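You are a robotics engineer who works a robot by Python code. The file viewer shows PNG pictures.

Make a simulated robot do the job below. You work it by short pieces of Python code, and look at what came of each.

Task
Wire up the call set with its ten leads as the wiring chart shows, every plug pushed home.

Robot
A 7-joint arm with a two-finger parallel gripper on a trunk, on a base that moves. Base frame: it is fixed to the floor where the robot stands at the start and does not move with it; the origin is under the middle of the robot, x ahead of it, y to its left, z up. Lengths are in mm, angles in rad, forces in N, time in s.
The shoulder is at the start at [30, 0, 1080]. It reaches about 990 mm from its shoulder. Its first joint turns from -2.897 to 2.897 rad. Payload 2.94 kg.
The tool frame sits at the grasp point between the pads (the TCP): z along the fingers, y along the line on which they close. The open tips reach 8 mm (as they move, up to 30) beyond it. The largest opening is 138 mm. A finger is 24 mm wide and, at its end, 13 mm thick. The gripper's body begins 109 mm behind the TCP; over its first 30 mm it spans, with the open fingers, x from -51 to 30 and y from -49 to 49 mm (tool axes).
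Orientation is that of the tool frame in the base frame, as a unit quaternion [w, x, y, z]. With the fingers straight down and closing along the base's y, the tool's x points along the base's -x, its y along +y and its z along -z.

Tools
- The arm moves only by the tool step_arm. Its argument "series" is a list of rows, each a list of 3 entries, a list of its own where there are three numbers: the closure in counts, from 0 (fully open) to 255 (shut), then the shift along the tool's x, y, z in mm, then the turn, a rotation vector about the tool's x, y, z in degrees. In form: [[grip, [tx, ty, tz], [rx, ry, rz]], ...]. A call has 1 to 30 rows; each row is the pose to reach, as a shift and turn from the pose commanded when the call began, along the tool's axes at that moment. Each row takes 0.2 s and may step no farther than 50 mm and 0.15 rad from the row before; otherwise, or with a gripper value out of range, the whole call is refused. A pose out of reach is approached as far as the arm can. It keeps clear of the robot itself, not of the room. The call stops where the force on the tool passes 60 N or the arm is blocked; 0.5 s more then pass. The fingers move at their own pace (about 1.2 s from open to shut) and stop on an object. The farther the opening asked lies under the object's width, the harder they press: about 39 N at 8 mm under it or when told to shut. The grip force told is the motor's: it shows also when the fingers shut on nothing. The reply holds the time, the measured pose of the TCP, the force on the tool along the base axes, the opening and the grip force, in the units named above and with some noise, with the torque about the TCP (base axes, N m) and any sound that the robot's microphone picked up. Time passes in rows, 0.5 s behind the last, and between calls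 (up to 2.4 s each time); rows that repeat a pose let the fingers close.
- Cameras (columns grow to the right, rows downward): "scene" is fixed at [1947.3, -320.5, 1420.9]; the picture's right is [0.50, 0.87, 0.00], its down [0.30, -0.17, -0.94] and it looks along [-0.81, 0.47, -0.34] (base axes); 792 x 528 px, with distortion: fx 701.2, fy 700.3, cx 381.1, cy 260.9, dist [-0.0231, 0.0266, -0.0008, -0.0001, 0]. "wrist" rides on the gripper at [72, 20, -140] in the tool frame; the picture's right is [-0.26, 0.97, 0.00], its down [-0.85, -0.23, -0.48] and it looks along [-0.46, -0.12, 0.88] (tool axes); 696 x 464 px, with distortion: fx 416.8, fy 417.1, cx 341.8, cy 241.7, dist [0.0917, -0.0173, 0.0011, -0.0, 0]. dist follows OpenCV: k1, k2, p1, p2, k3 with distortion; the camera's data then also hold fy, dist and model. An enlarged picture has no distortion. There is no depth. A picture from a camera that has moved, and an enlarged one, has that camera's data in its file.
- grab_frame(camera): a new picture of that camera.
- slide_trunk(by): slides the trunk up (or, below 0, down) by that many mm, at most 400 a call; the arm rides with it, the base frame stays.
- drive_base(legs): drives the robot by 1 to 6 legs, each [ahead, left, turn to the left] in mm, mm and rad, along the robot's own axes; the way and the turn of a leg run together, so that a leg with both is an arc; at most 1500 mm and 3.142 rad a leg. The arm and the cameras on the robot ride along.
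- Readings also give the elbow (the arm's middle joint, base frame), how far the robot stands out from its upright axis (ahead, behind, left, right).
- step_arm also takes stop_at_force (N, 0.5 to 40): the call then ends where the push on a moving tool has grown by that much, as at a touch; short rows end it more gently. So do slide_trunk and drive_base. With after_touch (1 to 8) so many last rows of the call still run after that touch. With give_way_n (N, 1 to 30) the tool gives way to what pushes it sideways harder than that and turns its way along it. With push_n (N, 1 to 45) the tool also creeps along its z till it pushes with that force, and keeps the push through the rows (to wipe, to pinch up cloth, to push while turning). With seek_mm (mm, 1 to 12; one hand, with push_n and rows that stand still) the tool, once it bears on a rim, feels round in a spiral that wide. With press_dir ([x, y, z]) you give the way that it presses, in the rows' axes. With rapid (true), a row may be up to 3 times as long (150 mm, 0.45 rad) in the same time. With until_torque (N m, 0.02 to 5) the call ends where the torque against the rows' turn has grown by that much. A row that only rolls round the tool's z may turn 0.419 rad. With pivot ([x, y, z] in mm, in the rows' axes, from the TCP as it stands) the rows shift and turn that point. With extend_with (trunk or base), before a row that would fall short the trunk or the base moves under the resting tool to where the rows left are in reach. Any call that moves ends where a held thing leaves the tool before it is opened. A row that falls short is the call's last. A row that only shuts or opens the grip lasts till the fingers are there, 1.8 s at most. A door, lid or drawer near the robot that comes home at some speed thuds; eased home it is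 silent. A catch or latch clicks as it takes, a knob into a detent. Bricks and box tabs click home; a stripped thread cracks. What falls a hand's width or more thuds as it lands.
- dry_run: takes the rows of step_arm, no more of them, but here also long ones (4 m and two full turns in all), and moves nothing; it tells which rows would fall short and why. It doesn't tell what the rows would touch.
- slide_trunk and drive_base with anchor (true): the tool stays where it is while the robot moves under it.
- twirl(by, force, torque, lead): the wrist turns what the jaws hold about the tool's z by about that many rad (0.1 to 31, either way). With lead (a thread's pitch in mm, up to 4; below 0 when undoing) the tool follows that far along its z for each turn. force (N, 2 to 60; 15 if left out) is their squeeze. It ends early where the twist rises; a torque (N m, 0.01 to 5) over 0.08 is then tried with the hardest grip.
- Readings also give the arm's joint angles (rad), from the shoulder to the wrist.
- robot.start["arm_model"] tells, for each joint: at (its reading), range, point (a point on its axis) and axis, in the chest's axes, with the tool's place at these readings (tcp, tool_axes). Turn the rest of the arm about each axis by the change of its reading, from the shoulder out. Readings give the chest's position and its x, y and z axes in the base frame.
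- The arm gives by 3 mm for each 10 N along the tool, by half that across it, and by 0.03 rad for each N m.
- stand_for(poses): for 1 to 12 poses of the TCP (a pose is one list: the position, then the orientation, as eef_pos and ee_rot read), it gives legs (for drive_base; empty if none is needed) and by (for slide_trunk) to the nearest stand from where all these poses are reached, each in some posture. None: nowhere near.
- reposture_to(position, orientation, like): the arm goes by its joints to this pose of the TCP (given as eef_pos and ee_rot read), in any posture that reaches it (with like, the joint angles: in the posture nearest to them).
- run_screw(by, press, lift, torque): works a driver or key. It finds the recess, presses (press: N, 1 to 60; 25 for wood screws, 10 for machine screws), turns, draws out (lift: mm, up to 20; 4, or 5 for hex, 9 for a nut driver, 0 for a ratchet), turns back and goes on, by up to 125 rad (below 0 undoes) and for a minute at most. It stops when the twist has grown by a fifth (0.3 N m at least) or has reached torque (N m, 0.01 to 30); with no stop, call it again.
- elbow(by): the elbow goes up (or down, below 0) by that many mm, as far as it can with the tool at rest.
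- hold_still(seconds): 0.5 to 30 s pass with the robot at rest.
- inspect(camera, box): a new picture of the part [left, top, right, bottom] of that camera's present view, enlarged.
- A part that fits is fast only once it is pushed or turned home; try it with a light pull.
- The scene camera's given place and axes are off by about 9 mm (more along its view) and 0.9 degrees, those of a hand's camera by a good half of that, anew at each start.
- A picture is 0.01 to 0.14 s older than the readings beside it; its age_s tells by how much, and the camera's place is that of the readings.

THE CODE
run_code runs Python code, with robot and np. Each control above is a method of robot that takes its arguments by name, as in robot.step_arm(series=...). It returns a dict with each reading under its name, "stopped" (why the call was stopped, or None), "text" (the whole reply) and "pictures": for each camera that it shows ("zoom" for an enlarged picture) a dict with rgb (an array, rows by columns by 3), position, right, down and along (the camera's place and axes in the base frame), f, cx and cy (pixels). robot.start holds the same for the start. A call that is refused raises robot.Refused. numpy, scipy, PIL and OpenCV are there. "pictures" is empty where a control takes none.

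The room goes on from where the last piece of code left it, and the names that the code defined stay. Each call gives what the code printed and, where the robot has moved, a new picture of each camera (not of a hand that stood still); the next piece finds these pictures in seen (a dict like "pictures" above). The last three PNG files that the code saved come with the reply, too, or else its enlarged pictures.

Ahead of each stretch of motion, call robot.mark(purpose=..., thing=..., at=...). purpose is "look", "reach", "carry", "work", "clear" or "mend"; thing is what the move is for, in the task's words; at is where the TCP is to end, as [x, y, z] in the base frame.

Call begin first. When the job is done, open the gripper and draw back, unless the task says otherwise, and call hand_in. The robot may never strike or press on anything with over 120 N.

Request:
begin()

```text
The code runs in /workdir/runs/start0.
t: 0.0
eef_pos: [264.9, 236.5, 1205.7]
ee_rot: [0.0, 0.0, 1.0, 0.0]
wrist_force: [-0.8, -0.5, 0.5]
torque: [0.03, -0.04, 0.0]
opening: 138.0
grip_force: 0.1
joint angles: [-0.775, -0.145, 0.007, 1.71, 0.002, 1.576, 0.782]
elbow: [19.9, -13.1, 1439.0]
trunk travel left (down, up): [-300.0, 154.0]
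robot x, y, heading: [-0.7, 0.3, 0.0]
stands out: [316.0, 283.0, 327.0, 283.0]
chest position: [-0.5, -0.6, 1080.3]
chest axes: [[1.0, 0.0, 0.0], [0.0, 1.0, 0.0], [0.0, 0.0, 1.0]]
at 0 s; pictures: scene, wrist
```

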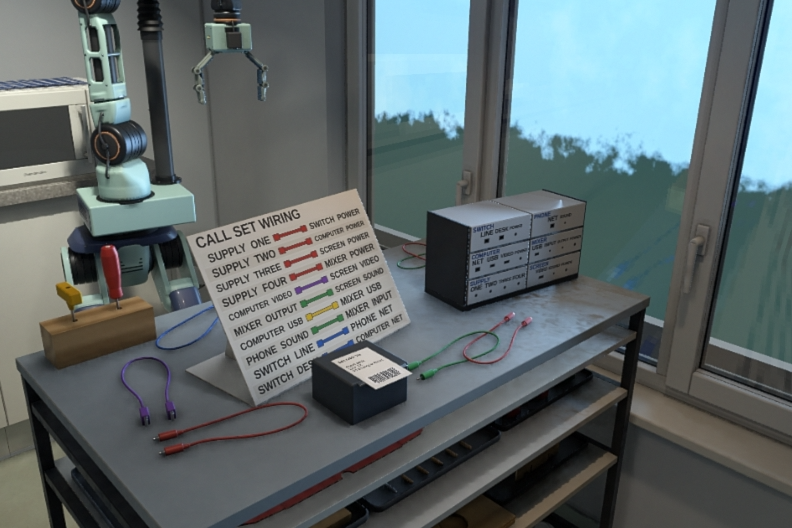

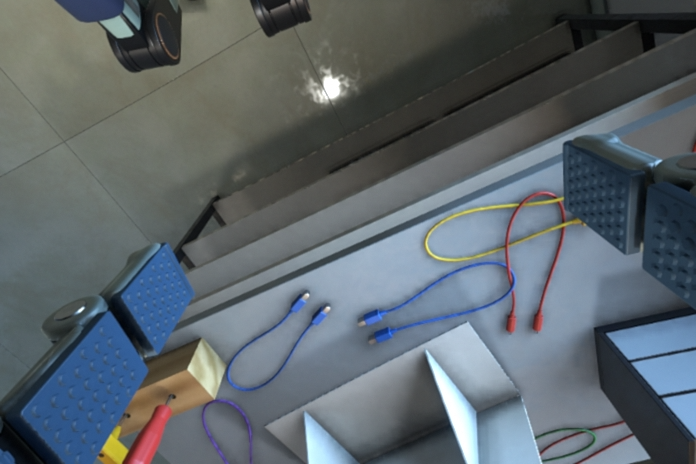

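```python
from PIL import Image
import cv2, json
print(robot.start.keys())
for k,v in robot.start.items():
    if k not in ('pictures','text'): print(k, v)
for c,p in robot.start['pictures'].items():
    print(c,{k:v for k,v in p.items() if k!='rgb'})
def save(p,name):
    Image.fromarray(p['rgb']).save(name)
r=robot.inspect(camera='scene',box=[175,180,425,410]); save(r['pictures']['zoom'],'chart.png'); print(r['pictures']['zoom']['rgb'].shape)
Z1=r['pictures']['zoom']
r=robot.inspect(camera='scene',box=[415,180,600,320]); save(r['pictures']['zoom'],'set.png')
Z2=r['pictures']['zoom']
print({k:v for k,v in Z2.items() if k!='rgb'})
print(r['text'])
```

```text
dict_keys(['stopped', 'text', 't', 'eef_pos', 'ee_rot', 'wrist_force', 'torque', 'opening', 'grip_force', 'joint angles', 'elbow', 'trunk travel left (down, up)', 'robot x, y, heading', 'stands out', 'chest position', 'chest axes', 'pictures', 'arm_model'])
stopped None
t 0.0
eef_pos [264.9, 236.5, 1205.7]
ee_rot [0.0, 0.0, 1.0, 0.0]
wrist_force [-0.8, -0.5, 0.5]
torque [0.03, -0.04, 0.0]
opening 138.0
grip_force 0.1
joint angles [-0.775, -0.145, 0.007, 1.71, 0.002, 1.576, 0.782]
elbow [19.9, -13.1, 1439.0]
trunk travel left (down, up) [-300.0, 154.0]
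robot x, y, heading [-0.7, 0.3, 0.0]
stands out [316.0, 283.0, 327.0, 283.0]
chest position [-0.5, -0.6, 1080.3]
chest axes [[1.0, 0.0, 0.0], [0.0, 1.0, 0.0], [0.0, 0.0, 1.0]]
arm_model {'at': [-0.77493, -0.14416, 0.00733, 1.71042, 0.00105, 1.57551, 0.78226], 'range': [[-2.86234, 2.86234], [-1.46608, 2.05949], [-2.56563, 2.56563], [0.03491, 2.56563], [-2.86234, 2.86234], [-2.00713, 2.00713], [-3.00197, 3.00197]], 'point': [[30.0, 0.0, -140.0], [30.0, 0.0, 0.0], [18.9, -10.9, 106.9], [17.0, -12.3, 361.2], [96.4, 66.5, 395.9], [265.2, 234.3, 397.0], [265.2, 234.3, 327.0]], 'axis': [[0.0, 0.0, -1.0], [-0.6997, 0.7144, 0.0], [-0.1027, -0.1006, 0.9896], [-0.7049, 0.7093, -0.0011], [0.7093, 0.7049, 0.0047], [-0.7049, 0.7093, 0.0], [-0.0001, 0.0, -1.0]], 'slides': [False, False, False, False, False, False, False], 'tcp': [265.1, 234.3, 125.0], 'tool_axes': [[-1.0, 0.0001, 0.0001], [0.0001, 1.0, 0.0], [-0.0001, 0.0, -1.0]]}
scene {'position': array([1947.3, -320.5, 1420.9]), 'right': array([0.5002, 0.8659, 0.    ]), 'down': array([ 0.2986, -0.1725, -0.9387]), 'along': array([-0.8128,  0.4695, -0.3448]), 'f': 701.2, 'cx': 381.1, 'cy': 260.9, 'fy': 700.3, 'dist': array([-0.0231,  0.0266, -0.0008, -0.0001,  0.    ]), 'model': 'radial', 'age_s': 0.039}
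wrist {'position': array([ 192.1,  254.5, 1345.3]), 'right': array([ 0.2642,  0.9645, -0.    ]), 'down': array([ 0.8481, -0.2322,  0.4763]), 'along': array([ 0.4594, -0.1258, -0.8793]), 'f': 416.8, 'cx': 341.8, 'cy': 241.7, 'fy': 417.1, 'dist': array([ 0.0917, -0.0173,  0.0011, -0.    ,  0.    ]), 'model': 'radial', 'age_s': 0.026}
(524, 792, 3)
{'position': array([1947.3, -320.5, 1420.9]), 'right': array([0.5002, 0.8659, 0.    ]), 'down': array([ 0.2986, -0.1725, -0.9387]), 'along': array([-0.8128,  0.4695, -0.3448]), 'f': 2613.8, 'cx': -76.2, 'cy': 302.2, 'age_s': 0.039}
3.73 times; it has an f, cx and cy of its own
at 0 s; pictures: chart.png, set.png
```

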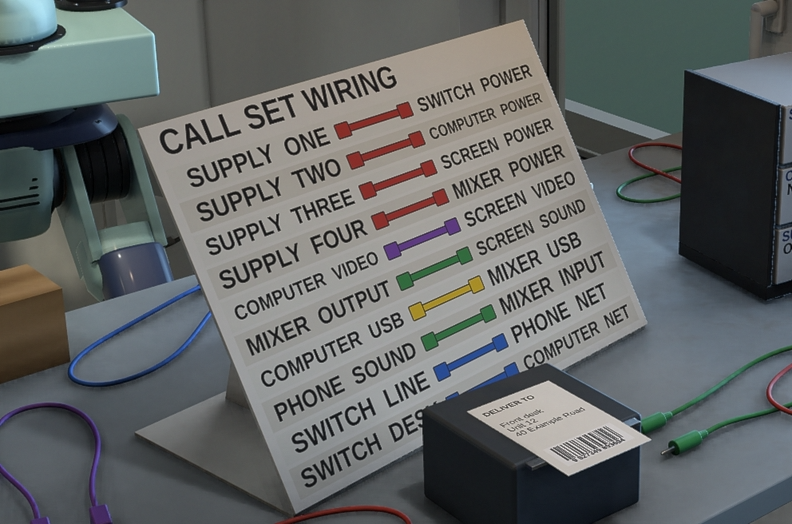

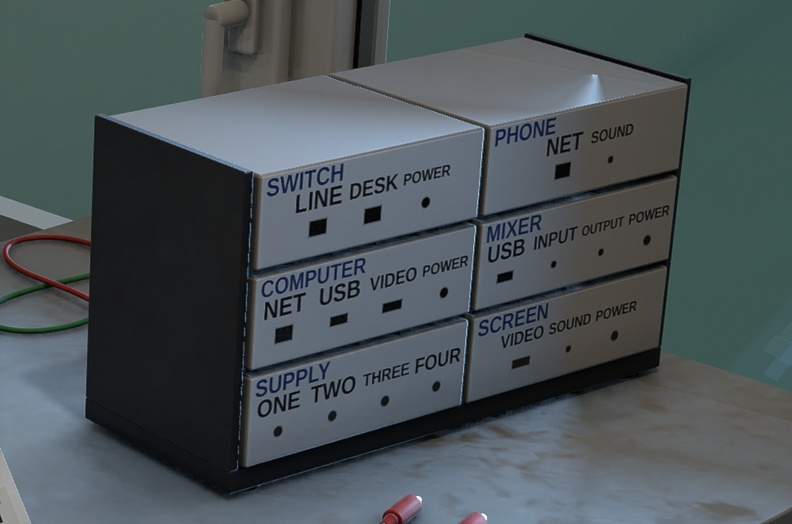

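```python
from scipy.spatial.transform import Rotation as Rot
def ray(p,u,v):
    f=p['f']; fy=p.get('fy',f)
    if 'dist' in p and p['dist'] is not None:
        K=np.array([[f,0,p['cx']],[0,fy,p['cy']],[0,0,1]])
        x,y=cv2.undistortPoints(np.array([[[u,v]]],float),K,np.array(p['dist'],float))[0,0]
    else:
        x=(u-p['cx'])/f; y=(v-p['cy'])/fy
    d=x*np.array(p['right'])+y*np.array(p['down'])+np.array(p['along'])
    return np.array(p['position'],float), d/np.linalg.norm(d)
def proj(p,X):
    X=np.atleast_2d(np.array(X,float))-np.array(p['position'])
    x=X@np.array(p['right']);y=X@np.array(p['down']);z=X@np.array(p['along'])
    x=x/z;y=y/z
    if 'dist' in p and p['dist'] is not None:
        k1,k2,p1,p2,k3=p['dist']; r2=x*x+y*y; s=1+k1*r2+k2*r2**2+k3*r2**3
        x,y=x*s+2*p1*x*y+p2*(r2+2*x*x), y*s+p1*(r2+2*y*y)+2*p2*x*y
    return np.squeeze(np.stack([p['f']*x+p['cx'],p.get('fy',p['f'])*y+p['cy']],1))
def onz(p,u,v,z):
    o,d=ray(p,u,v); return o+d*(z-o[2])/d[2]
def onplane(p,u,v,P,n):
    o,d=ray(p,u,v); n=np.array(n,float); return o+d*((np.array(P)-o)@n)/(d@n)
def tri(rays):
    A=np.zeros((3,3));b=np.zeros(3)
    for o,d in rays:
        M=np.eye(3)-np.outer(d,d);A+=M;b+=M@o
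    X=np.linalg.solve(A,b)
    return X,[float(np.linalg.norm(np.cross(X-o,d))) for o,d in rays]
np.set_printoptions(precision=1,suppress=True,linewidth=160)
S0=robot.start['pictures']['scene'];W0=robot.start['pictures']['wrist']
def zoom(cam,box,name):
    r=robot.inspect(camera=cam,box=box); p=r['pictures']['zoom']; save(p,name); return p
Z3=zoom('scene',[100,300,330,470],'a.png')
Z4=zoom('scene',[380,280,560,400],'b.png')
Z5=zoom('wrist',[200,150,696,464],'c.png')
```

```text
at 0 s; pictures: a.png, b.png, c.png
```

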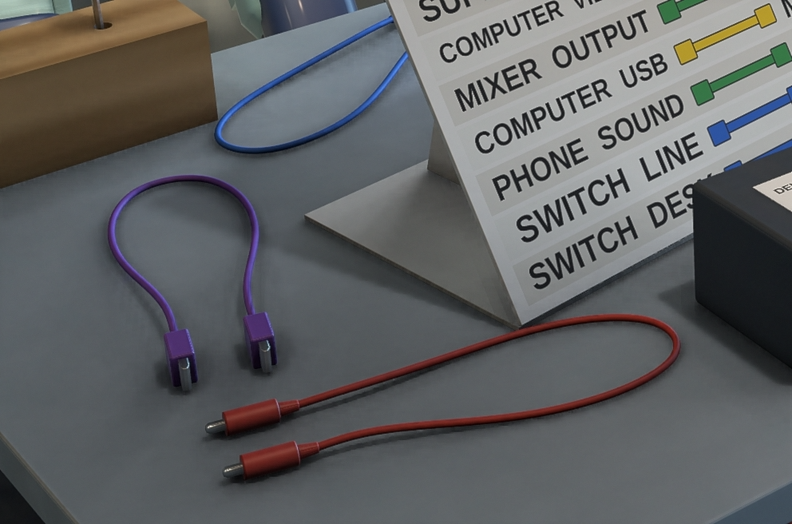

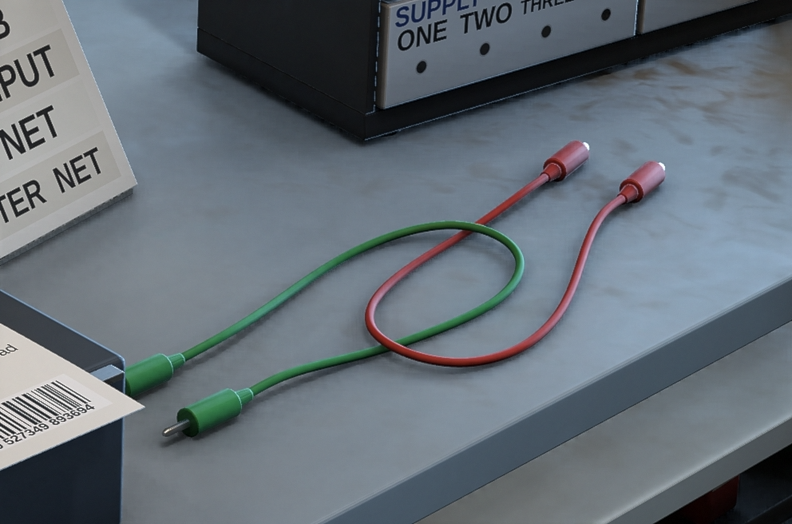

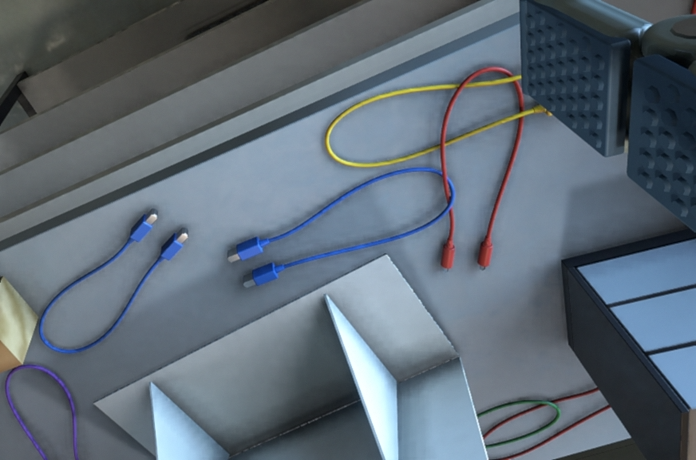

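```python
X,e=tri([ray(Z3,305,217),ray(Z5,94,404)]);print('foot corner',X,e)
X2,e=tri([ray(Z2,86,418),ray(Z5,562,261)]);print('set rear corner',X2,e)
zt=X[2]
for n,uv in dict(tl=(16,360),near=(176,560),r=(650,297),far=(405,244)).items(): print(n,onz(S0,*uv,zt))
print('set base',onz(Z2,86,418,zt),onz(Z2,229,494,zt),onz(Z2,659,369,zt))
for n,(p,uv) in dict(purple1=(Z3,(181,355)),purple2=(Z3,(261,338)),red1=(Z3,(250,415)),red2=(Z3,(270,458)),g1=(Z4,(150,372)),g2=(Z4,(210,410)),r3=(Z4,(568,158)),r4=(Z4,(645,180)),b1=(Z5,(142,226)),b2=(Z5,(173,246)),b3=(Z5,(248,249)),b4=(Z5,(264,275)),r5=(Z5,(448,252)),r6=(Z5,(485,252)),y=(Z5,(545,110))).items(): print(n,onz(p,*uv,zt+6))
def topdown(p,z,x0,x1,y0,y1,s=1.0):
    xs=np.arange(x1,x0,-1/s);ys=np.arange(y1,y0,-1/s)
    XX,YY=np.meshgrid(xs,ys,indexing='ij')
    uv=proj(p,np.stack([XX.ravel(),YY.ravel(),np.full(XX.size,z)],1)).reshape(*XX.shape,2).astype(np.float32)
    return cv2.remap(p['rgb'],uv[...,0],uv[...,1],cv2.INTER_LINEAR)
def grid(im,x0,x1,y0,y1,s,step=100):
    im=im.copy()
    for x in range(int(np.ceil(x0/step))*step,int(x1),step):
        r=int((x1-x)*s);cv2.line(im,(0,r),(im.shape[1],r),(255,255,255),1);cv2.putText(im,str(x),(2,r-2),0,0.4,(255,255,0),1)
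    for y in range(int(np.ceil(y0/step))*step,int(y1),step):
        c=int((y1-y)*s);cv2.line(im,(c,0),(c,im.shape[0]),(255,255,255),1);cv2.putText(im,str(y),(c+2,12),0,0.4,(255,255,0),1)
    return im
B=(100,1300,-500,1100)
Image.fromarray(grid(topdown(S0,zt,*B,0.7),*B,0.7)).save('a.png')
Image.fromarray(grid(topdown(W0,zt,*B,0.7),*B,0.7)).save('b.png')
```

```text
foot corner [818.  -69.6 806.7] [1.7794839242100084, 1.7794839242099594]
set rear corner [720.4 512.2 809.2] [10.493697697060165, 10.493697697060123]
tl [ 622.6 -330.8  806.7]
near [1264.3 -204.8  806.7]
r [1002.9  918.5  806.7]
far [416.3 638.9 806.7]
set base [725.6 499.1 806.7] [859.7 507.9 806.7] [840.6 859.8 806.7]
purple1 [ 939.6 -167.9  812.7]
purple2 [ 944.  -128.3  812.7]
red1 [1011.  -150.6  812.7]
red2 [1051.3 -151.3  812.7]
g1 [1013.2  286.3  812.7]
g2 [1051.8  290.2  812.7]
r3 [935.4 571.6 812.7]
r4 [972.6 586.9 812.7]
b1 [556.   84.9 812.7]
b2 [590.8 109.3 812.7]
b3 [616.6 187.9 812.7]
b4 [657.5 196.7 812.7]
r5 [679.1 400.1 812.7]
r6 [689.9 439.6 812.7]
y [527.2 504.8 812.7]
at 0 s; pictures: a.png, b.png
```

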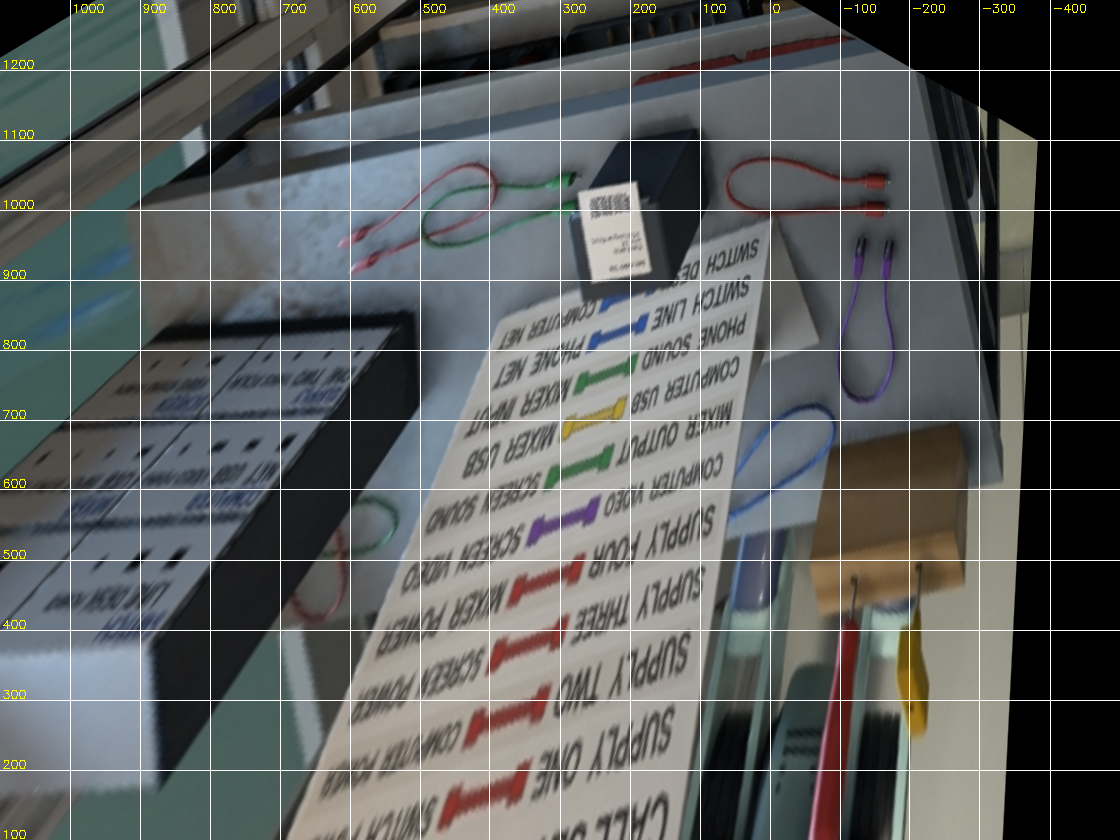

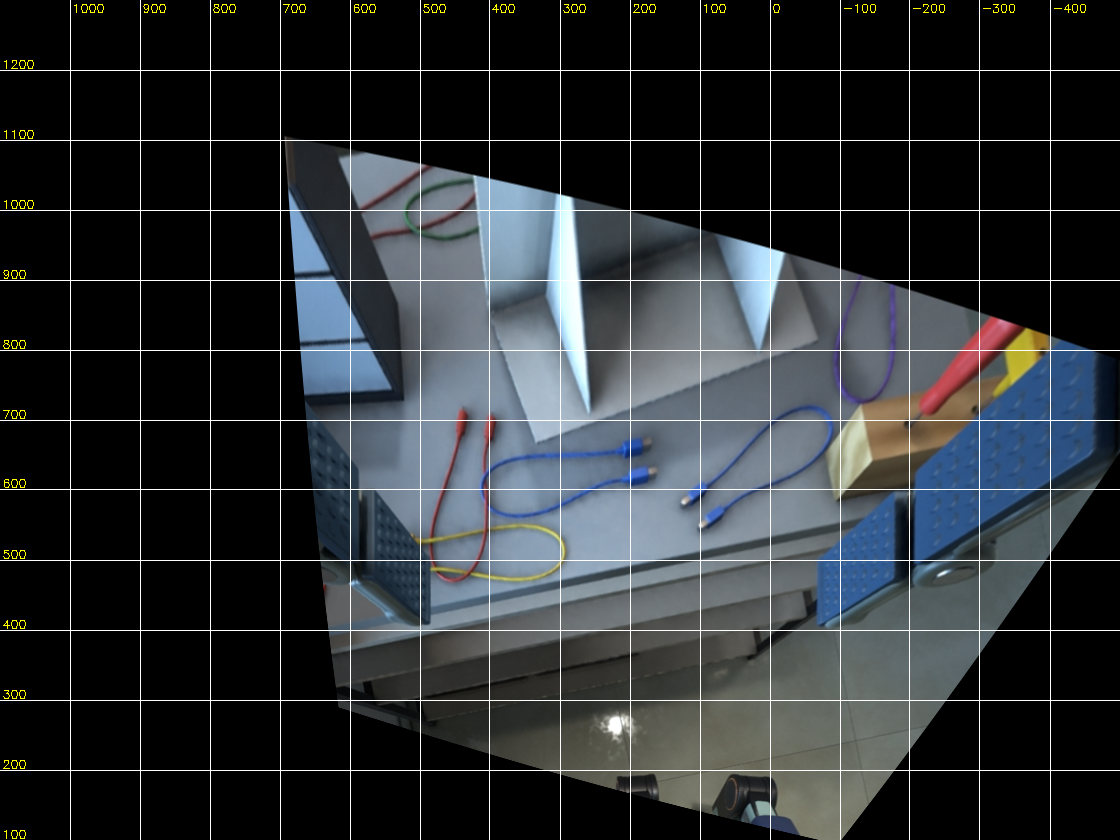

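```python
Za=zoom('wrist',[470,180,600,345],'a.png')
Zb=zoom('wrist',[280,275,410,355],'b.png')
Zc=zoom('scene',[125,385,215,465],'c.png')
```

```text
at 0 s; pictures: a.png, b.png, c.png
```

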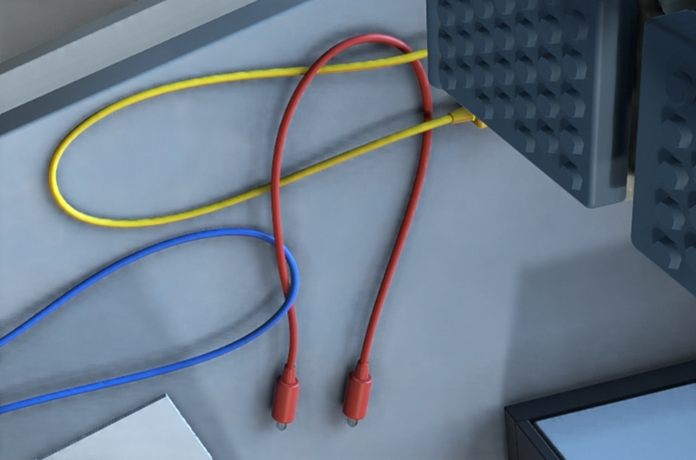

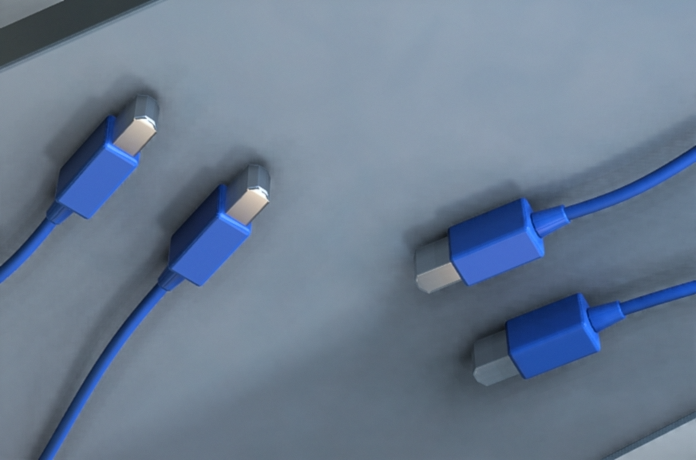

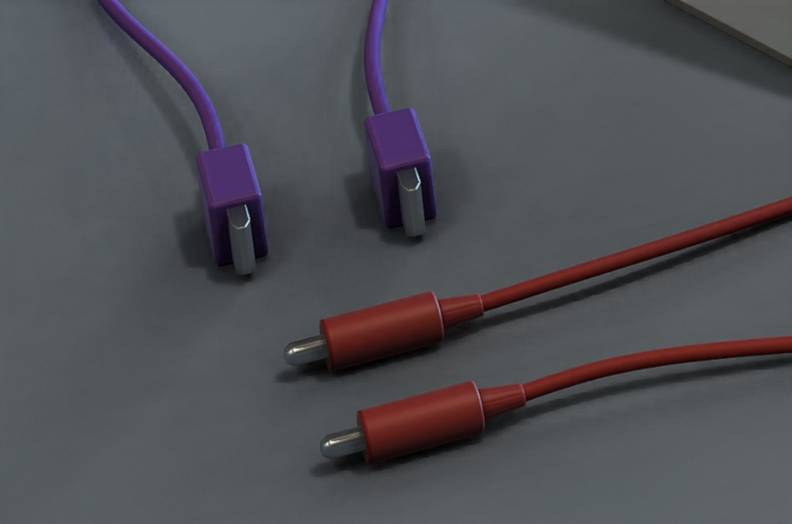

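```python
F1=zoom('scene',[445,220,555,308],'a.png')
F2=zoom('scene',[500,205,610,293],'b.png')
Zd=zoom('scene',[360,210,470,290],'c.png')
```

```text
at 0 s; pictures: a.png, b.png, c.png
```

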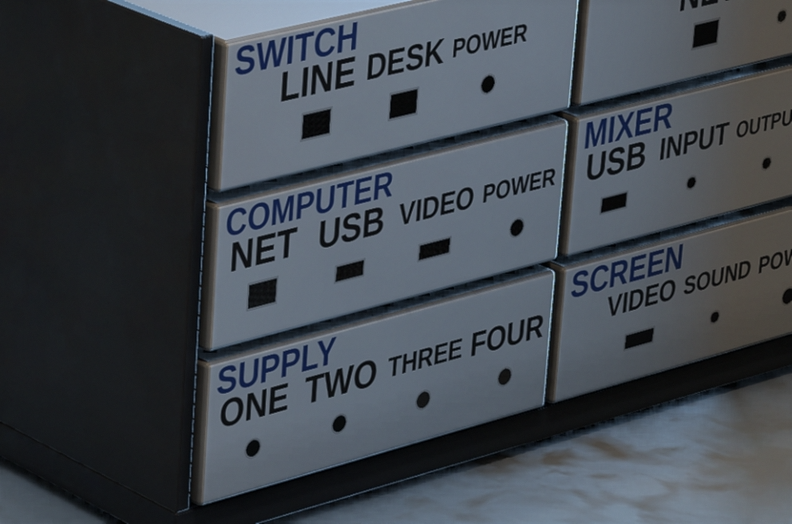

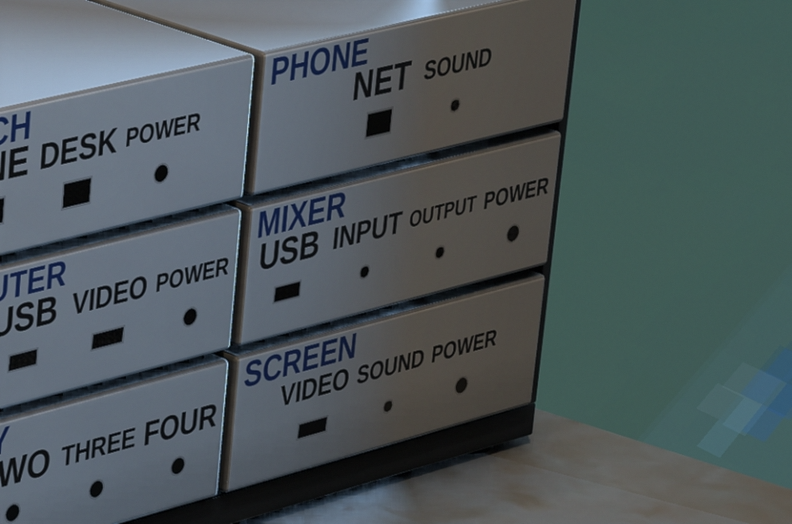

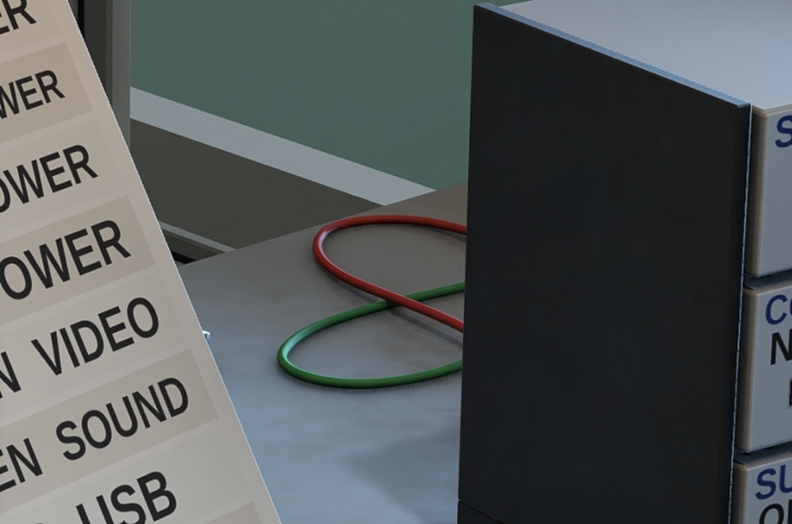

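```python
for uv in [(0,440),(28,430),(0,520),(30,500)]: print(uv,onz(S0,*uv,0))
for uv in [(280,25),(150,60),(215,200),(565,20)]: print(uv,onz(W0,*uv,0),onz(W0,*uv,80))
Za=zoom('scene',[0,0,330,330],'a.png')
Zb=zoom('wrist',[0,0,348,232],'b.png')
Zc=zoom('scene',[520,280,792,528],'c.png')
```

```text
(0, 440) [-498.1 -436.6    0. ]
(28, 430) [-516.8 -346.7    0. ]
(0, 520) [ -47.8 -459.5    0. ]
(30, 500) [-101.1 -375.1    0. ]
(280, 25) [180.3  77.4   0. ] [181.   87.9  80. ]
(150, 60) [ 170.8 -315.6    0. ] [ 172.1 -281.7   80. ]
(215, 200) [ 621.3 -317.     0. ] [ 595.8 -283.    80. ]
(565, 20) [386.4 839.8   0. ] [374.9 805.   80. ]
at 0 s; pictures: a.png, b.png, c.png
```

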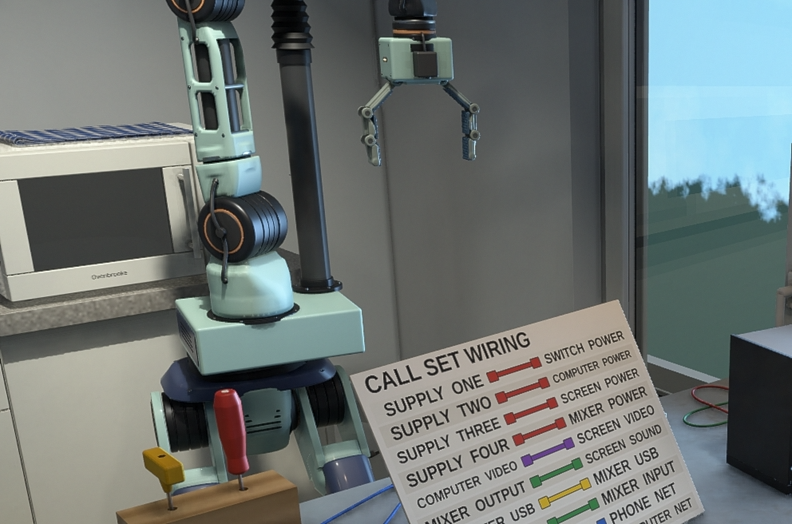

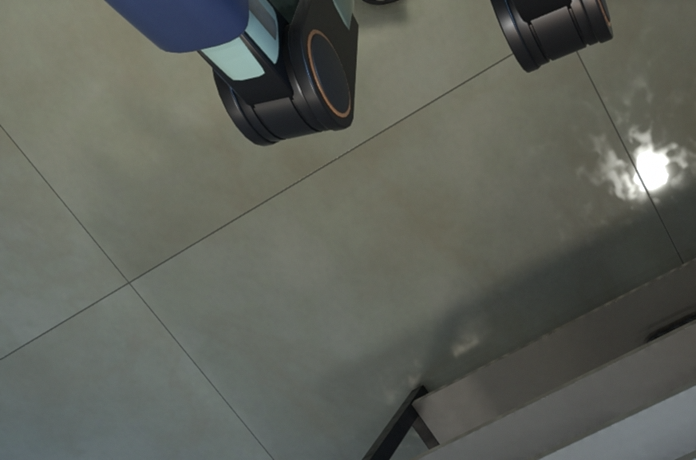

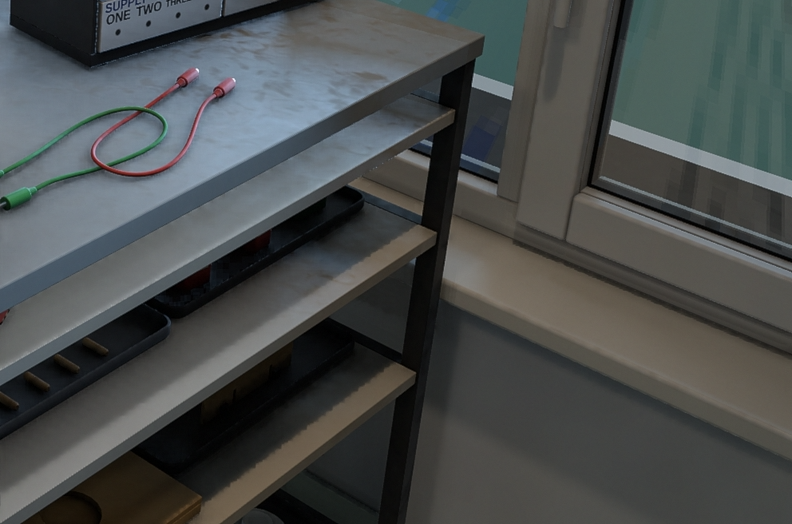

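```python
import pickle
LOG=[]; ST={'r':robot.start}
def q2R(q): return Rot.from_quat([q[1],q[2],q[3],q[0]]).as_matrix()
def R2q(R):
    q=Rot.from_matrix(R).as_quat(); return [float(q[3]),float(q[0]),float(q[1]),float(q[2])]
def upd(r,show=True):
    ST['r']=r; LOG.append({k:v for k,v in r.items() if k!='pictures'})
    if show: brief(r)
    return r
def brief(r):
    print('t',r.get('t'),'pos',r.get('eef_pos'),'q',r.get('ee_rot'),'F',r.get('wrist_force'),'open',r.get('opening'),'gf',r.get('grip_force'),'stop',r.get('stopped'))
    print('   J',r.get('joint angles'),'base',r.get('robot x, y, heading'),'chest z',r.get('chest position',[0,0,0])[2],'elbow',r.get('elbow'))
    known={'stopped','text','t','eef_pos','ee_rot','wrist_force','torque','opening','grip_force','joint angles','elbow','trunk travel left (down, up)','robot x, y, heading','stands out','chest position','chest axes','pictures','arm_model'}
    ex={k:v for k,v in r.items() if k not in known}
    if ex: print('   extra',ex)
def pose(): return np.array(ST['r']['eef_pos'],float), q2R(ST['r']['ee_rot'])
def leg(frm,to):
    x,y,h=frm; d=np.array([to[0]-x,to[1]-y]); th=to[2]-h
    d=np.array([[np.cos(h),np.sin(h)],[-np.sin(h),np.cos(h)]])@d
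    if abs(th)>1e-4:
        a=np.sin(th)/th;b=(1-np.cos(th))/th
        d=np.linalg.solve(np.array([[a,-b],[b,a]]),d)
    return [float(d[0]),float(d[1]),float(th)]
NT=np.array([0.980,0.199]);MT=np.array([-0.199,0.980])
def ab(p): return np.array([NT@np.array(p[:2])-523,MT@np.array(p[:2])])
def xy(a,b): return NT*(a+523)+MT*b
robot.mark(purpose='reach',thing='leads behind the call set',at=[353,598,1206])
r=robot.drive_base(legs=[leg(ST['r']['robot x, y, heading'],[140,314,0.2])]); upd(r); print(r['text'])
```

```text
t 4.0 pos [350.5, 594.6, 1204.6] q [0.0, -0.099, 0.995, 0.0] F [0.3, -0.3, 0.2] open 138.0 gf 0.1 stop None
   J [-0.883, -0.145, -0.086, 1.71, -0.012, 1.576, 0.798] base [138.8, 313.6, 0.199] chest z 1080.3 elbow [158.6, 300.1, 1440.0]
t: 4.0
eef_pos: [350.5, 594.6, 1204.6]
ee_rot: [0.0, -0.099, 0.995, 0.0]
wrist_force: [0.3, -0.3, 0.2]
torque: [0.04, -0.01, 0.04]
opening: 138.0
grip_force: 0.1
joint angles: [-0.883, -0.145, -0.086, 1.71, -0.012, 1.576, 0.798]
elbow: [158.6, 300.1, 1440.0]
trunk travel left (down, up): [-300.0, 154.0]
robot x, y, heading: [138.8, 313.6, 0.199]
stands out: [316.0, 283.0, 327.0, 283.0]
chest position: [137.1, 312.8, 1080.3]
chest axes: [[0.9803, 0.1973, 0.0], [-0.1973, 0.9803, 0.0003], [0.0, -0.0003, 1.0]]
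at 4 s; pictures: scene, wrist
```

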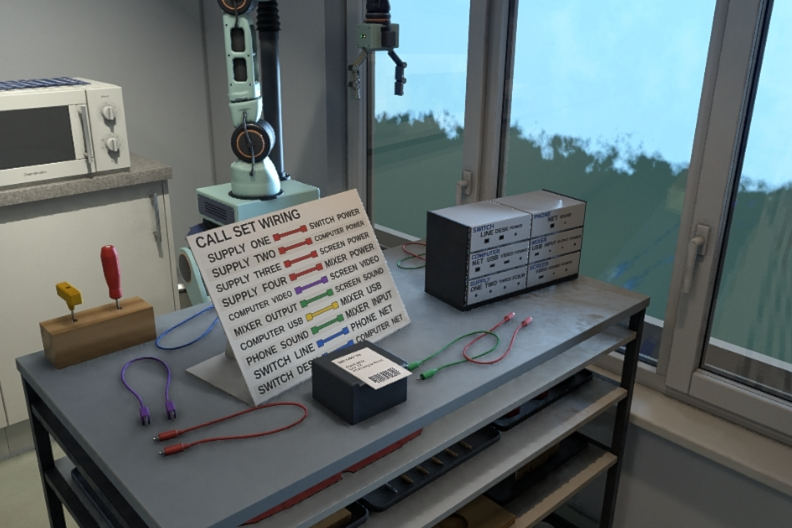

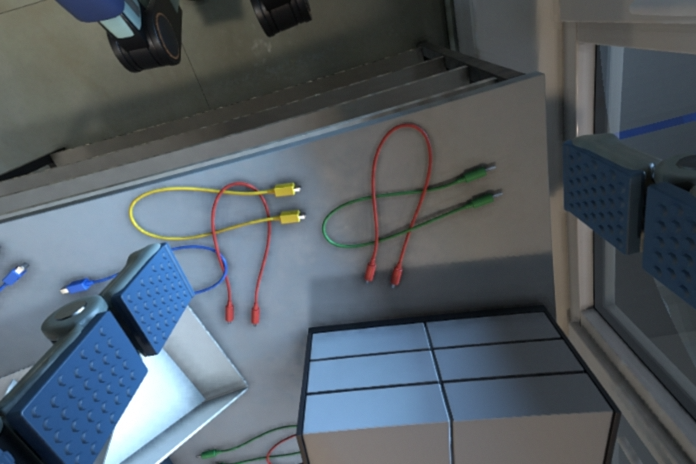

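```python
W1=seen['wrist'];S1=seen['scene']
print({k:v for k,v in W1.items() if k!='rgb'})
Y1=zoom('wrist',[115,165,355,335],'a.png')
Y2=zoom('wrist',[290,110,540,300],'b.png')
Y3=zoom('wrist',[170,280,640,464],'c.png')
```

```text
{'position': array([ 275.9,  599.6, 1343.3]), 'right': array([ 0.1,  1. , -0. ]), 'down': array([ 0.9, -0.1,  0.5]), 'along': array([ 0.5, -0. , -0.9]), 'f': 416.8, 'cx': 341.8, 'cy': 241.7, 'fy': 417.1, 'dist': array([ 0.1, -0. ,  0. , -0. ,  0. ]), 'model': 'radial', 'age_s': 0.034}
at 4 s; pictures: a.png, b.png, c.png
```

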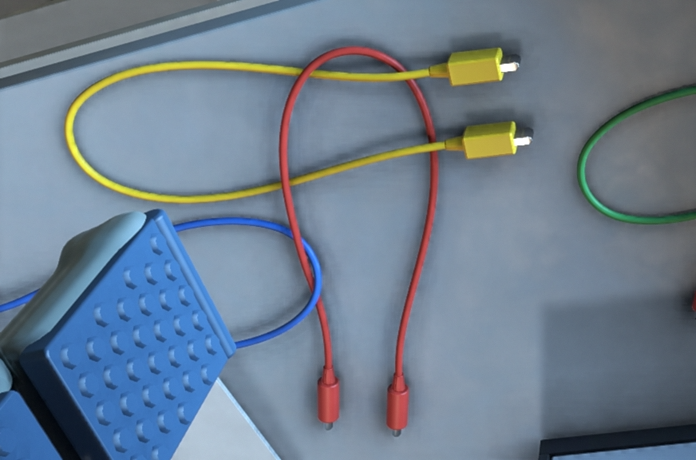

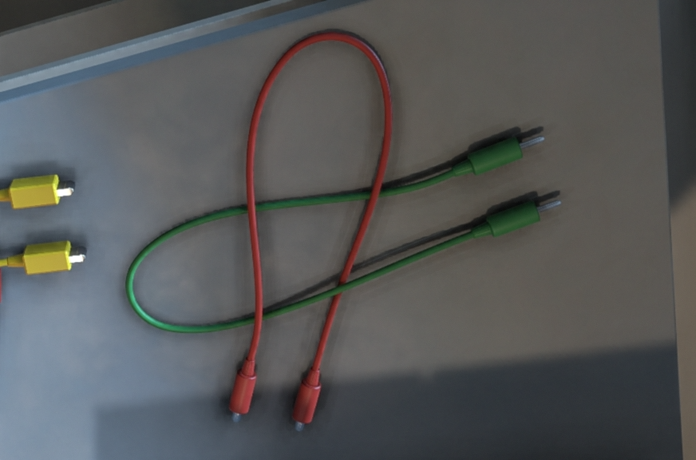

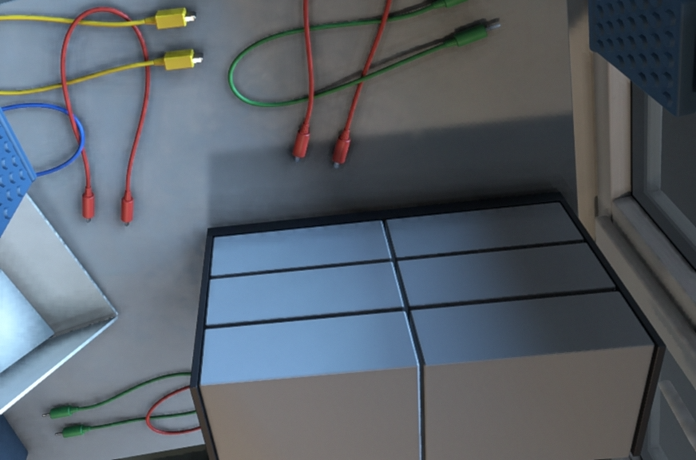

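```python
from scipy.optimize import least_squares
np.set_printoptions(precision=2,suppress=True,linewidth=160)
CAL={'scene':np.zeros(6),'wrist':np.zeros(6)}
def kind(p): return 'scene' if abs(p['position'][0]-1947.3)<0.5 and abs(p['position'][2]-1420.9)<0.5 else 'wrist'
def corr(p,cal=None):
    cal=cal or CAL
    c=cal[kind(p)]; A=np.stack([p['right'],p['down'],p['along']],1).astype(float)
    U,_,Vt=np.linalg.svd(A);A=U@Vt
    q=dict(p); q['position']=np.array(p['position'])+A@c[:3]
    A2=A@Rot.from_rotvec(np.radians(c[3:])).as_matrix()
    q['right'],q['down'],q['along']=A2.T
    return q
PTS={
'footA':[(Z3,305,217),(Z5,94,404)],
'setRB':[(Z5,562,261),(Y3,208,228)],
'setRT':[(Z2,95,117),(Y3,190,386)],
'setLT':[(Z2,526,35),(Y3,664,345)],
'chartFR':[(Z1,647,325),(Z5,459,357),(Y3,118,316)],
'rc1':[(Z5,448,268),(Y1,329,428)],'rc2':[(Z5,483,268),(Y1,397,434)],
'gA':[(Z4,165,432),(Y3,57,433)],
'seam':[(Z2,330,76),(Y3,422,365)],
'x1':[(Zd,385,298),(Y2,252,207)],
}
def ba(PTS,extra=None,verbose=True,sig=0.35):
    names=list(PTS); X0=[tri([ray(corr(p),u,v) for p,u,v in PTS[n]])[0] for n in names]
    def res(x):
        cal={'scene':x[:6],'wrist':x[6:12]}; out=[]
        for i,n in enumerate(names):
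            X=x[12+3*i:15+3*i]
            for p,u,v in PTS[n]:
                f0=701.2 if kind(p)=='scene' else 416.8
                e=(proj(corr(p,cal),X)-[u,v])/(p['f']/f0)
                s=sig if kind(p)=='scene' else np.hypot(sig,0.5*416/np.linalg.norm(X-p['position']))
                out+=list(e/s)
        out+=list(x[:6]/[5,5,8,.5,.5,.5])+list(x[6:12]/[3,3,4,.3,.3,.3])
        if extra: out+=list(extra(dict(zip(names,x[12:].reshape(-1,3))),cal))
        return np.array(out)
    s=least_squares(res,np.concatenate([CAL['scene'],CAL['wrist'],np.ravel(X0)]),loss='soft_l1',f_scale=2)
    cal={'scene':s.x[:6],'wrist':s.x[6:12]};P=dict(zip(names,s.x[12:].reshape(-1,3)))
    if verbose:
        sd=np.sqrt(np.diag(np.linalg.inv(s.jac.T@s.jac)))
        print(cal,'\nsd',sd[:12],'cost',s.cost)
        for n in names: print(n,P[n],[np.round((proj(corr(p,cal),P[n])-[u,v])/(p['f']/(701.2 if kind(p)=='scene' else 416.8)),1).tolist() for p,u,v in PTS[n]])
    return cal,P
cal,P=ba(PTS)
def clen(p,pts,z):
    X=np.array([onz(corr(p,cal),u,v,z) for u,v in pts]); return np.linalg.norm(np.diff(X,axis=0),axis=1).sum()
z=P['footA'][2]+2
print('blueA',clen(Z5,[(132,240),(105,265),(70,287),(48,310),(42,335),(55,349),(80,349),(108,333),(128,300),(145,275),(163,258)],z))
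print('blueB',clen(Z5,[(262,244),(295,228),(335,200),(380,177),(420,169),(445,176),(454,192),(445,214),(410,234),(350,248),(277,270)],z))
print('yellow',clen(Y1,[(448,70),(380,78),(300,72),(200,64),(130,72),(85,95),(69,130),(85,168),(130,193),(200,198),(280,186),(380,157),(465,144)],z))
print('redC',clen(Y1,[(329,383),(325,330),(300,250),(284,170),(290,105),(315,62),(350,49),(390,62),(420,100),(435,170),(425,250),(403,330),(398,390)],z))
print('redD',clen(Y2,[(246,375),(258,320),(253,220),(252,130),(275,70),(305,43),(335,36),(368,50),(387,100),(381,175),(345,275),(312,385)],z))
print('greenB',clen(Y2,[(470,163),(400,190),(320,199),(240,209),(170,232),(138,260),(129,285),(145,316),(190,329),(260,318),(340,289),(420,252),(488,227)],z))
print('purple',clen(Z3,[(176,335),(160,298),(125,268),(112,235),(130,197),(185,178),(235,192),(255,228),(248,280),(254,318)],z))
print('redA',clen(Z3,[(280,409),(370,383),(470,352),(550,325),(620,317),(665,325),(677,345),(655,375),(580,403),(490,421),(390,428),(298,452)],z))
print('greenA',clen(Z4,[(170,364),(240,325),(320,272),(390,237),(455,225),(505,240),(520,270),(490,305),(430,333),(350,357),(280,377),(238,400)],z))
print('redB',clen(Z4,[(553,172),(480,222),(410,268),(375,300),(375,332),(415,357),(470,362),(530,342),(570,295),(595,228),(628,195)],z))
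```

```text
{'scene': array([-0.24, -2.79, -3.05,  0.38,  0.1 , -0.07]), 'wrist': array([-0.05, -0.67,  1.42,  0.23, -0.45, -0.36])} 
sd [4.48 4.82 6.38 0.21 0.14 0.29 2.78 2.72 3.73 0.25 0.21 0.11] cost 10.526748690004196
footA [805.9  -66.   811.94] [[-0.1, -0.0], [0.2, -0.0]]
setRB [709.49 512.6  816.44] [[-0.0, -0.6], [-0.1, 0.6]]
setRT [ 710.93  513.29 1005.11] [[0.1, -0.0], [-0.1, -0.1]]
setLT [ 683.87  874.56 1004.76] [[0.1, -0.1], [-0.1, -0.1]]
chartFR [835.98 394.54 812.29] [[0.0, -0.1], [-0.2, -0.4], [0.1, 0.4]]
rc1 [687.19 390.8  820.49] [[0.0, 0.9], [0.1, -0.9]]
rc2 [697.59 428.59 817.94] [[0.0, 0.1], [0.0, -0.1]]
gA [1041.78  278.03  813.41] [[0.1, -0.0], [-0.1, -0.1]]
seam [ 699.71  696.2  1002.7 ] [[-0.4, 0.3], [0.4, 0.3]]
x1 [489.45 623.21 815.08] [[0.2, -0.0], [-0.2, -0.1]]
blueA 424.51674345177094
blueB 454.7208448198356
yellow 441.42549075095155
redC 453.0454565210326
redD 451.59940438746446
greenB 441.8319586072086
purple 401.9600396649766
redA 441.09530968893495
greenA 437.8637205504341
redB 446.7577537330731
at 4 s; pictures: none, as the robot has not moved
```

```python
from scipy.interpolate import PchipInterpolator
CAL.update(cal); ZT=810.0
UP=np.array([0,0,1.])
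def dirv(psi): return np.array([np.cos(np.radians(psi)),np.sin(np.radians(psi)),0.])
def handR(psi,al,roll=0,flip=False):
    # plug points along azimuth psi; hand leans back over the cable by al; roll about the plug axis
    d=dirv(psi);a=np.radians(al)
    z=d*np.sin(a)-UP*np.cos(a); x=-d*np.cos(a)-UP*np.sin(a)
    if flip: x=-x
    R=np.stack([x,np.cross(z,x),z],1)
    return Rot.from_rotvec(d*np.radians(roll)).as_matrix()@R
CMD={'p':pose()[0],'R':handR(np.degrees(0.1985),0),'g':0}
def ang(Ra,Rb): return Rot.from_matrix(Ra.T@Rb).magnitude()
def plan(wps,v=42,w=0.125,ease=True,start=None):
    # wps: list of (pos,R or None,grip or None); smooth path through them, sampled to rows
    p0,R0,g0=start or (CMD['p'],CMD['R'],CMD['g'])
    Ps=[np.array(p0,float)];Rs=[R0];Gs=[g0]
    for wp in wps:
        Ps.append(np.array(wp[0],float) if wp[0] is not None else Ps[-1]);Rs.append(wp[1] if len(wp)>1 and wp[1] is not None else Rs[-1]);Gs.append(wp[2] if len(wp)>2 and wp[2] is not None else Gs[-1])
    ds=[max(np.linalg.norm(Ps[i+1]-Ps[i])/v,ang(Rs[i],Rs[i+1])/w,0.05) for i in range(len(Ps)-1)]
    s=np.concatenate([[0],np.cumsum(ds)])
    Q=[Rot.from_matrix(R).as_quat() for R in Rs]
    for i in range(1,len(Q)):
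        if Q[i]@Q[i-1]<0: Q[i]=-Q[i]
    fP=PchipInterpolator(s,np.array(Ps));fQ=PchipInterpolator(s,np.array(Q))
    u=np.linspace(0,s[-1],600);PP=fP(u);RR=Rot.from_quat(fQ(u))
    dl=np.maximum(np.linalg.norm(np.diff(PP,axis=0),axis=1)/v,(RR[:-1].inv()*RR[1:]).magnitude()/w)+1e-9
    L=np.concatenate([[0],np.cumsum(dl)]);T=L[-1]
    ta=min(2.0,np.sqrt(T*2)) if ease else 0
    n=max(1,int(np.ceil(T+ta)));t=np.arange(1,n+1,dtype=float)
    if ease and n>1:
        ta=min(ta,n/2);vm=T/(n-ta)
        l=np.where(t<ta,vm*t*t/2/ta,np.where(t>n-ta,T-vm*(n-t)**2/2/ta,vm*(t-ta/2)))
    else: l=T*t/n
    uu=np.interp(l,L,u)
    return [(fP(x),Rot.from_quat(fQ(x)).as_matrix(),int(round(np.interp(x,s,Gs)))) for x in uu]
def torows(path,p0=None,R0=None):
    p0=CMD['p'] if p0 is None else p0;R0=CMD['R'] if R0 is None else R0
    return [[int(g),[round(float(a),3) for a in R0.T@(p-p0)],[round(float(a),4) for a in np.degrees(Rot.from_matrix(R0.T@R).as_rotvec())]] for p,R,g in path]
def run(path,quiet=False,**kw):
    n=len(path);k=int(np.ceil(n/30));m=int(np.ceil(n/k))
    for i in range(0,n,m):
        part=path[i:i+m]
        r=robot.step_arm(series=torows(part),**kw);upd(r,False)
        p,R=pose();tp,tR,g=part[-1]
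        ok=(not r['stopped']) and np.linalg.norm(p-tp)<8 and ang(R,tR)<0.04 and 'push_n' not in kw
        if ok: CMD.update(p=tp,R=tR,g=g)
        else: CMD.update(p=p,R=(tR if ang(R,tR)<0.015 else R),g=g)
        if not ok: break
    if not quiet or not ok:
        brief(r);print('   rows',n,'resid',p-tp,np.degrees(Rot.from_matrix(R@tR.T).as_rotvec()))
    if not ok: print(r['text'].split('\n')[0:1], [l for l in r['text'].split('\n') if ':' not in l[:32]])
    return r
def move(wps,v=42,w=0.125,hold=0,quiet=False,**kw):
    path=plan(wps,v,w); path+= [path[-1]]*hold
    return run(path,quiet,**kw)
def dry(wps):
    path=plan(wps); idx=np.unique(np.linspace(0,len(path)-1,min(len(path),30)).round().astype(int))
    r=robot.dry_run(series=torows([path[i] for i in idx])); print(len(path),'rows:',r['text']); return r
def mark(purpose,thing,at): robot.mark(purpose=purpose,thing=thing,at=[round(float(a),1) for a in at])
def grip(g,n=1,quiet=False): return run([(CMD['p'],CMD['R'],g)]*n,quiet)
# blue A from the first enlarged wrist picture
for n,(a,b) in dict(p1=((138,228),(153,213)),p2=((168,251),(185,232))).items():
    A=onz(corr(Z5),*a,ZT+8);Bq=onz(corr(Z5),*b,ZT+8);print(n,A,Bq,np.degrees(np.arctan2(*(Bq-A)[1::-1])))
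Rg=handR(128,20)
tgt=np.array([560,72,ZT+34])-Rg[:,2]*75
wps=[((470,340,1100),handR(70,10),110),(tgt,Rg,194)]
dry(wps)
```

```text
p1 [548.98  78.58 818.  ] [534.56  99.86 818.  ] 124.11996063731762
p2 [586.63 100.53 818.  ] [566.8  125.49 818.  ] 128.4707907321461
19 rows: every row is in reach
at 4 s; pictures: scene, wrist
```

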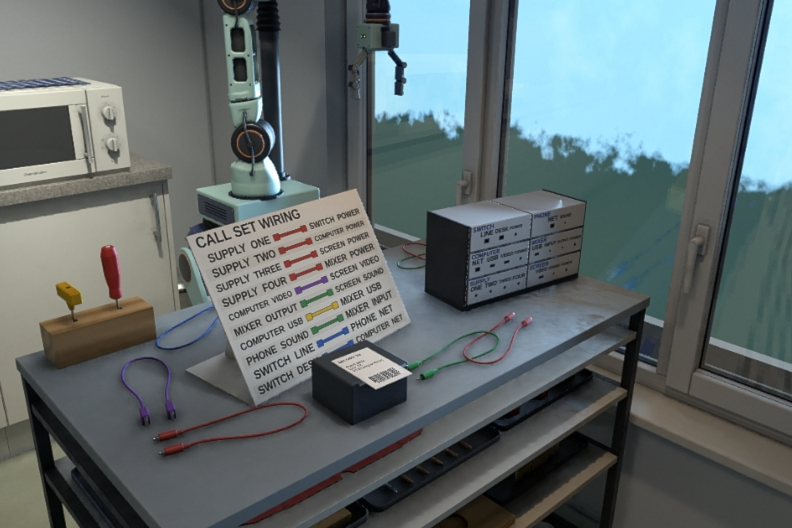

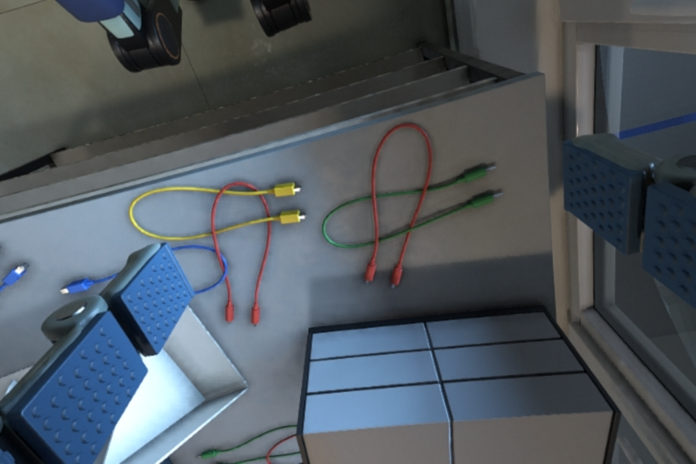

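```python
pts=np.array([onz(corr(Y1),u,v,ZT+2) for u,v in [(85,95),(72,113),(69,130),(73,149),(85,168)]]);print(pts)
ap=pts[2];pl=onz(corr(Y1),483,103,ZT+8);print(ap,pl,np.degrees(np.arctan2(*(pl-ap)[1::-1])))
Rg=handR(0,0)
mark('reach','yellow lead',ap+UP*29)
r=move([(ap+[-25,40,200],handR(3,0),150),(ap+UP*100,Rg,205)])
W2=r['pictures']['wrist'] if 'wrist' in r['pictures'] else None
print(r['text'])
```

```text
[[477.32 303.88 812.  ]
 [486.65 294.32 812.  ]
 [495.9  289.94 812.  ]
 [506.63 288.78 812.  ]
 [517.81 291.82 812.  ]]
[495.9  289.94 812.  ] [491.48 505.85 818.  ] 91.17325694792044
t 7.1 pos [496.5, 289.6, 911.6] q [0.0, -0.002, 1.0, -0.001] F [0.3, -0.8, 0.1] open 27.2 gf 0.1 stop None
   J [-0.443, 0.182, -0.782, 2.316, 0.195, 0.703, -0.284] base [138.9, 313.8, 0.199] chest z 1080.2 elbow [253.5, 355.4, 1429.6]
   extra {"joints allow a turn about the tool's z of": [4.189, -2.793]}
   rows 14 resid [ 0.6  -0.34 -0.4 ] [-0.11 -0.    0.23]
t: 7.1
eef_pos: [496.5, 289.6, 911.6]
ee_rot: [0.0, -0.002, 1.0, -0.001]
wrist_force: [0.3, -0.8, 0.1]
torque: [0.0, -0.01, 0.03]
opening: 27.2
grip_force: 0.1
joint angles: [-0.443, 0.182, -0.782, 2.316, 0.195, 0.703, -0.284]
elbow: [253.5, 355.4, 1429.6]
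joints allow a turn about the tool's z of: [4.189, -2.793]
trunk travel left (down, up): [-300.0, 154.0]
robot x, y, heading: [138.9, 313.8, 0.199]
stands out: [401.0, 283.0, 283.0, 283.0]
chest position: [137.2, 313.3, 1080.2]
chest axes: [[0.9803, 0.1973, -0.0001], [-0.1973, 0.9803, 0.0], [0.0001, 0.0, 1.0]]
at 7 s; pictures: scene, wrist
```

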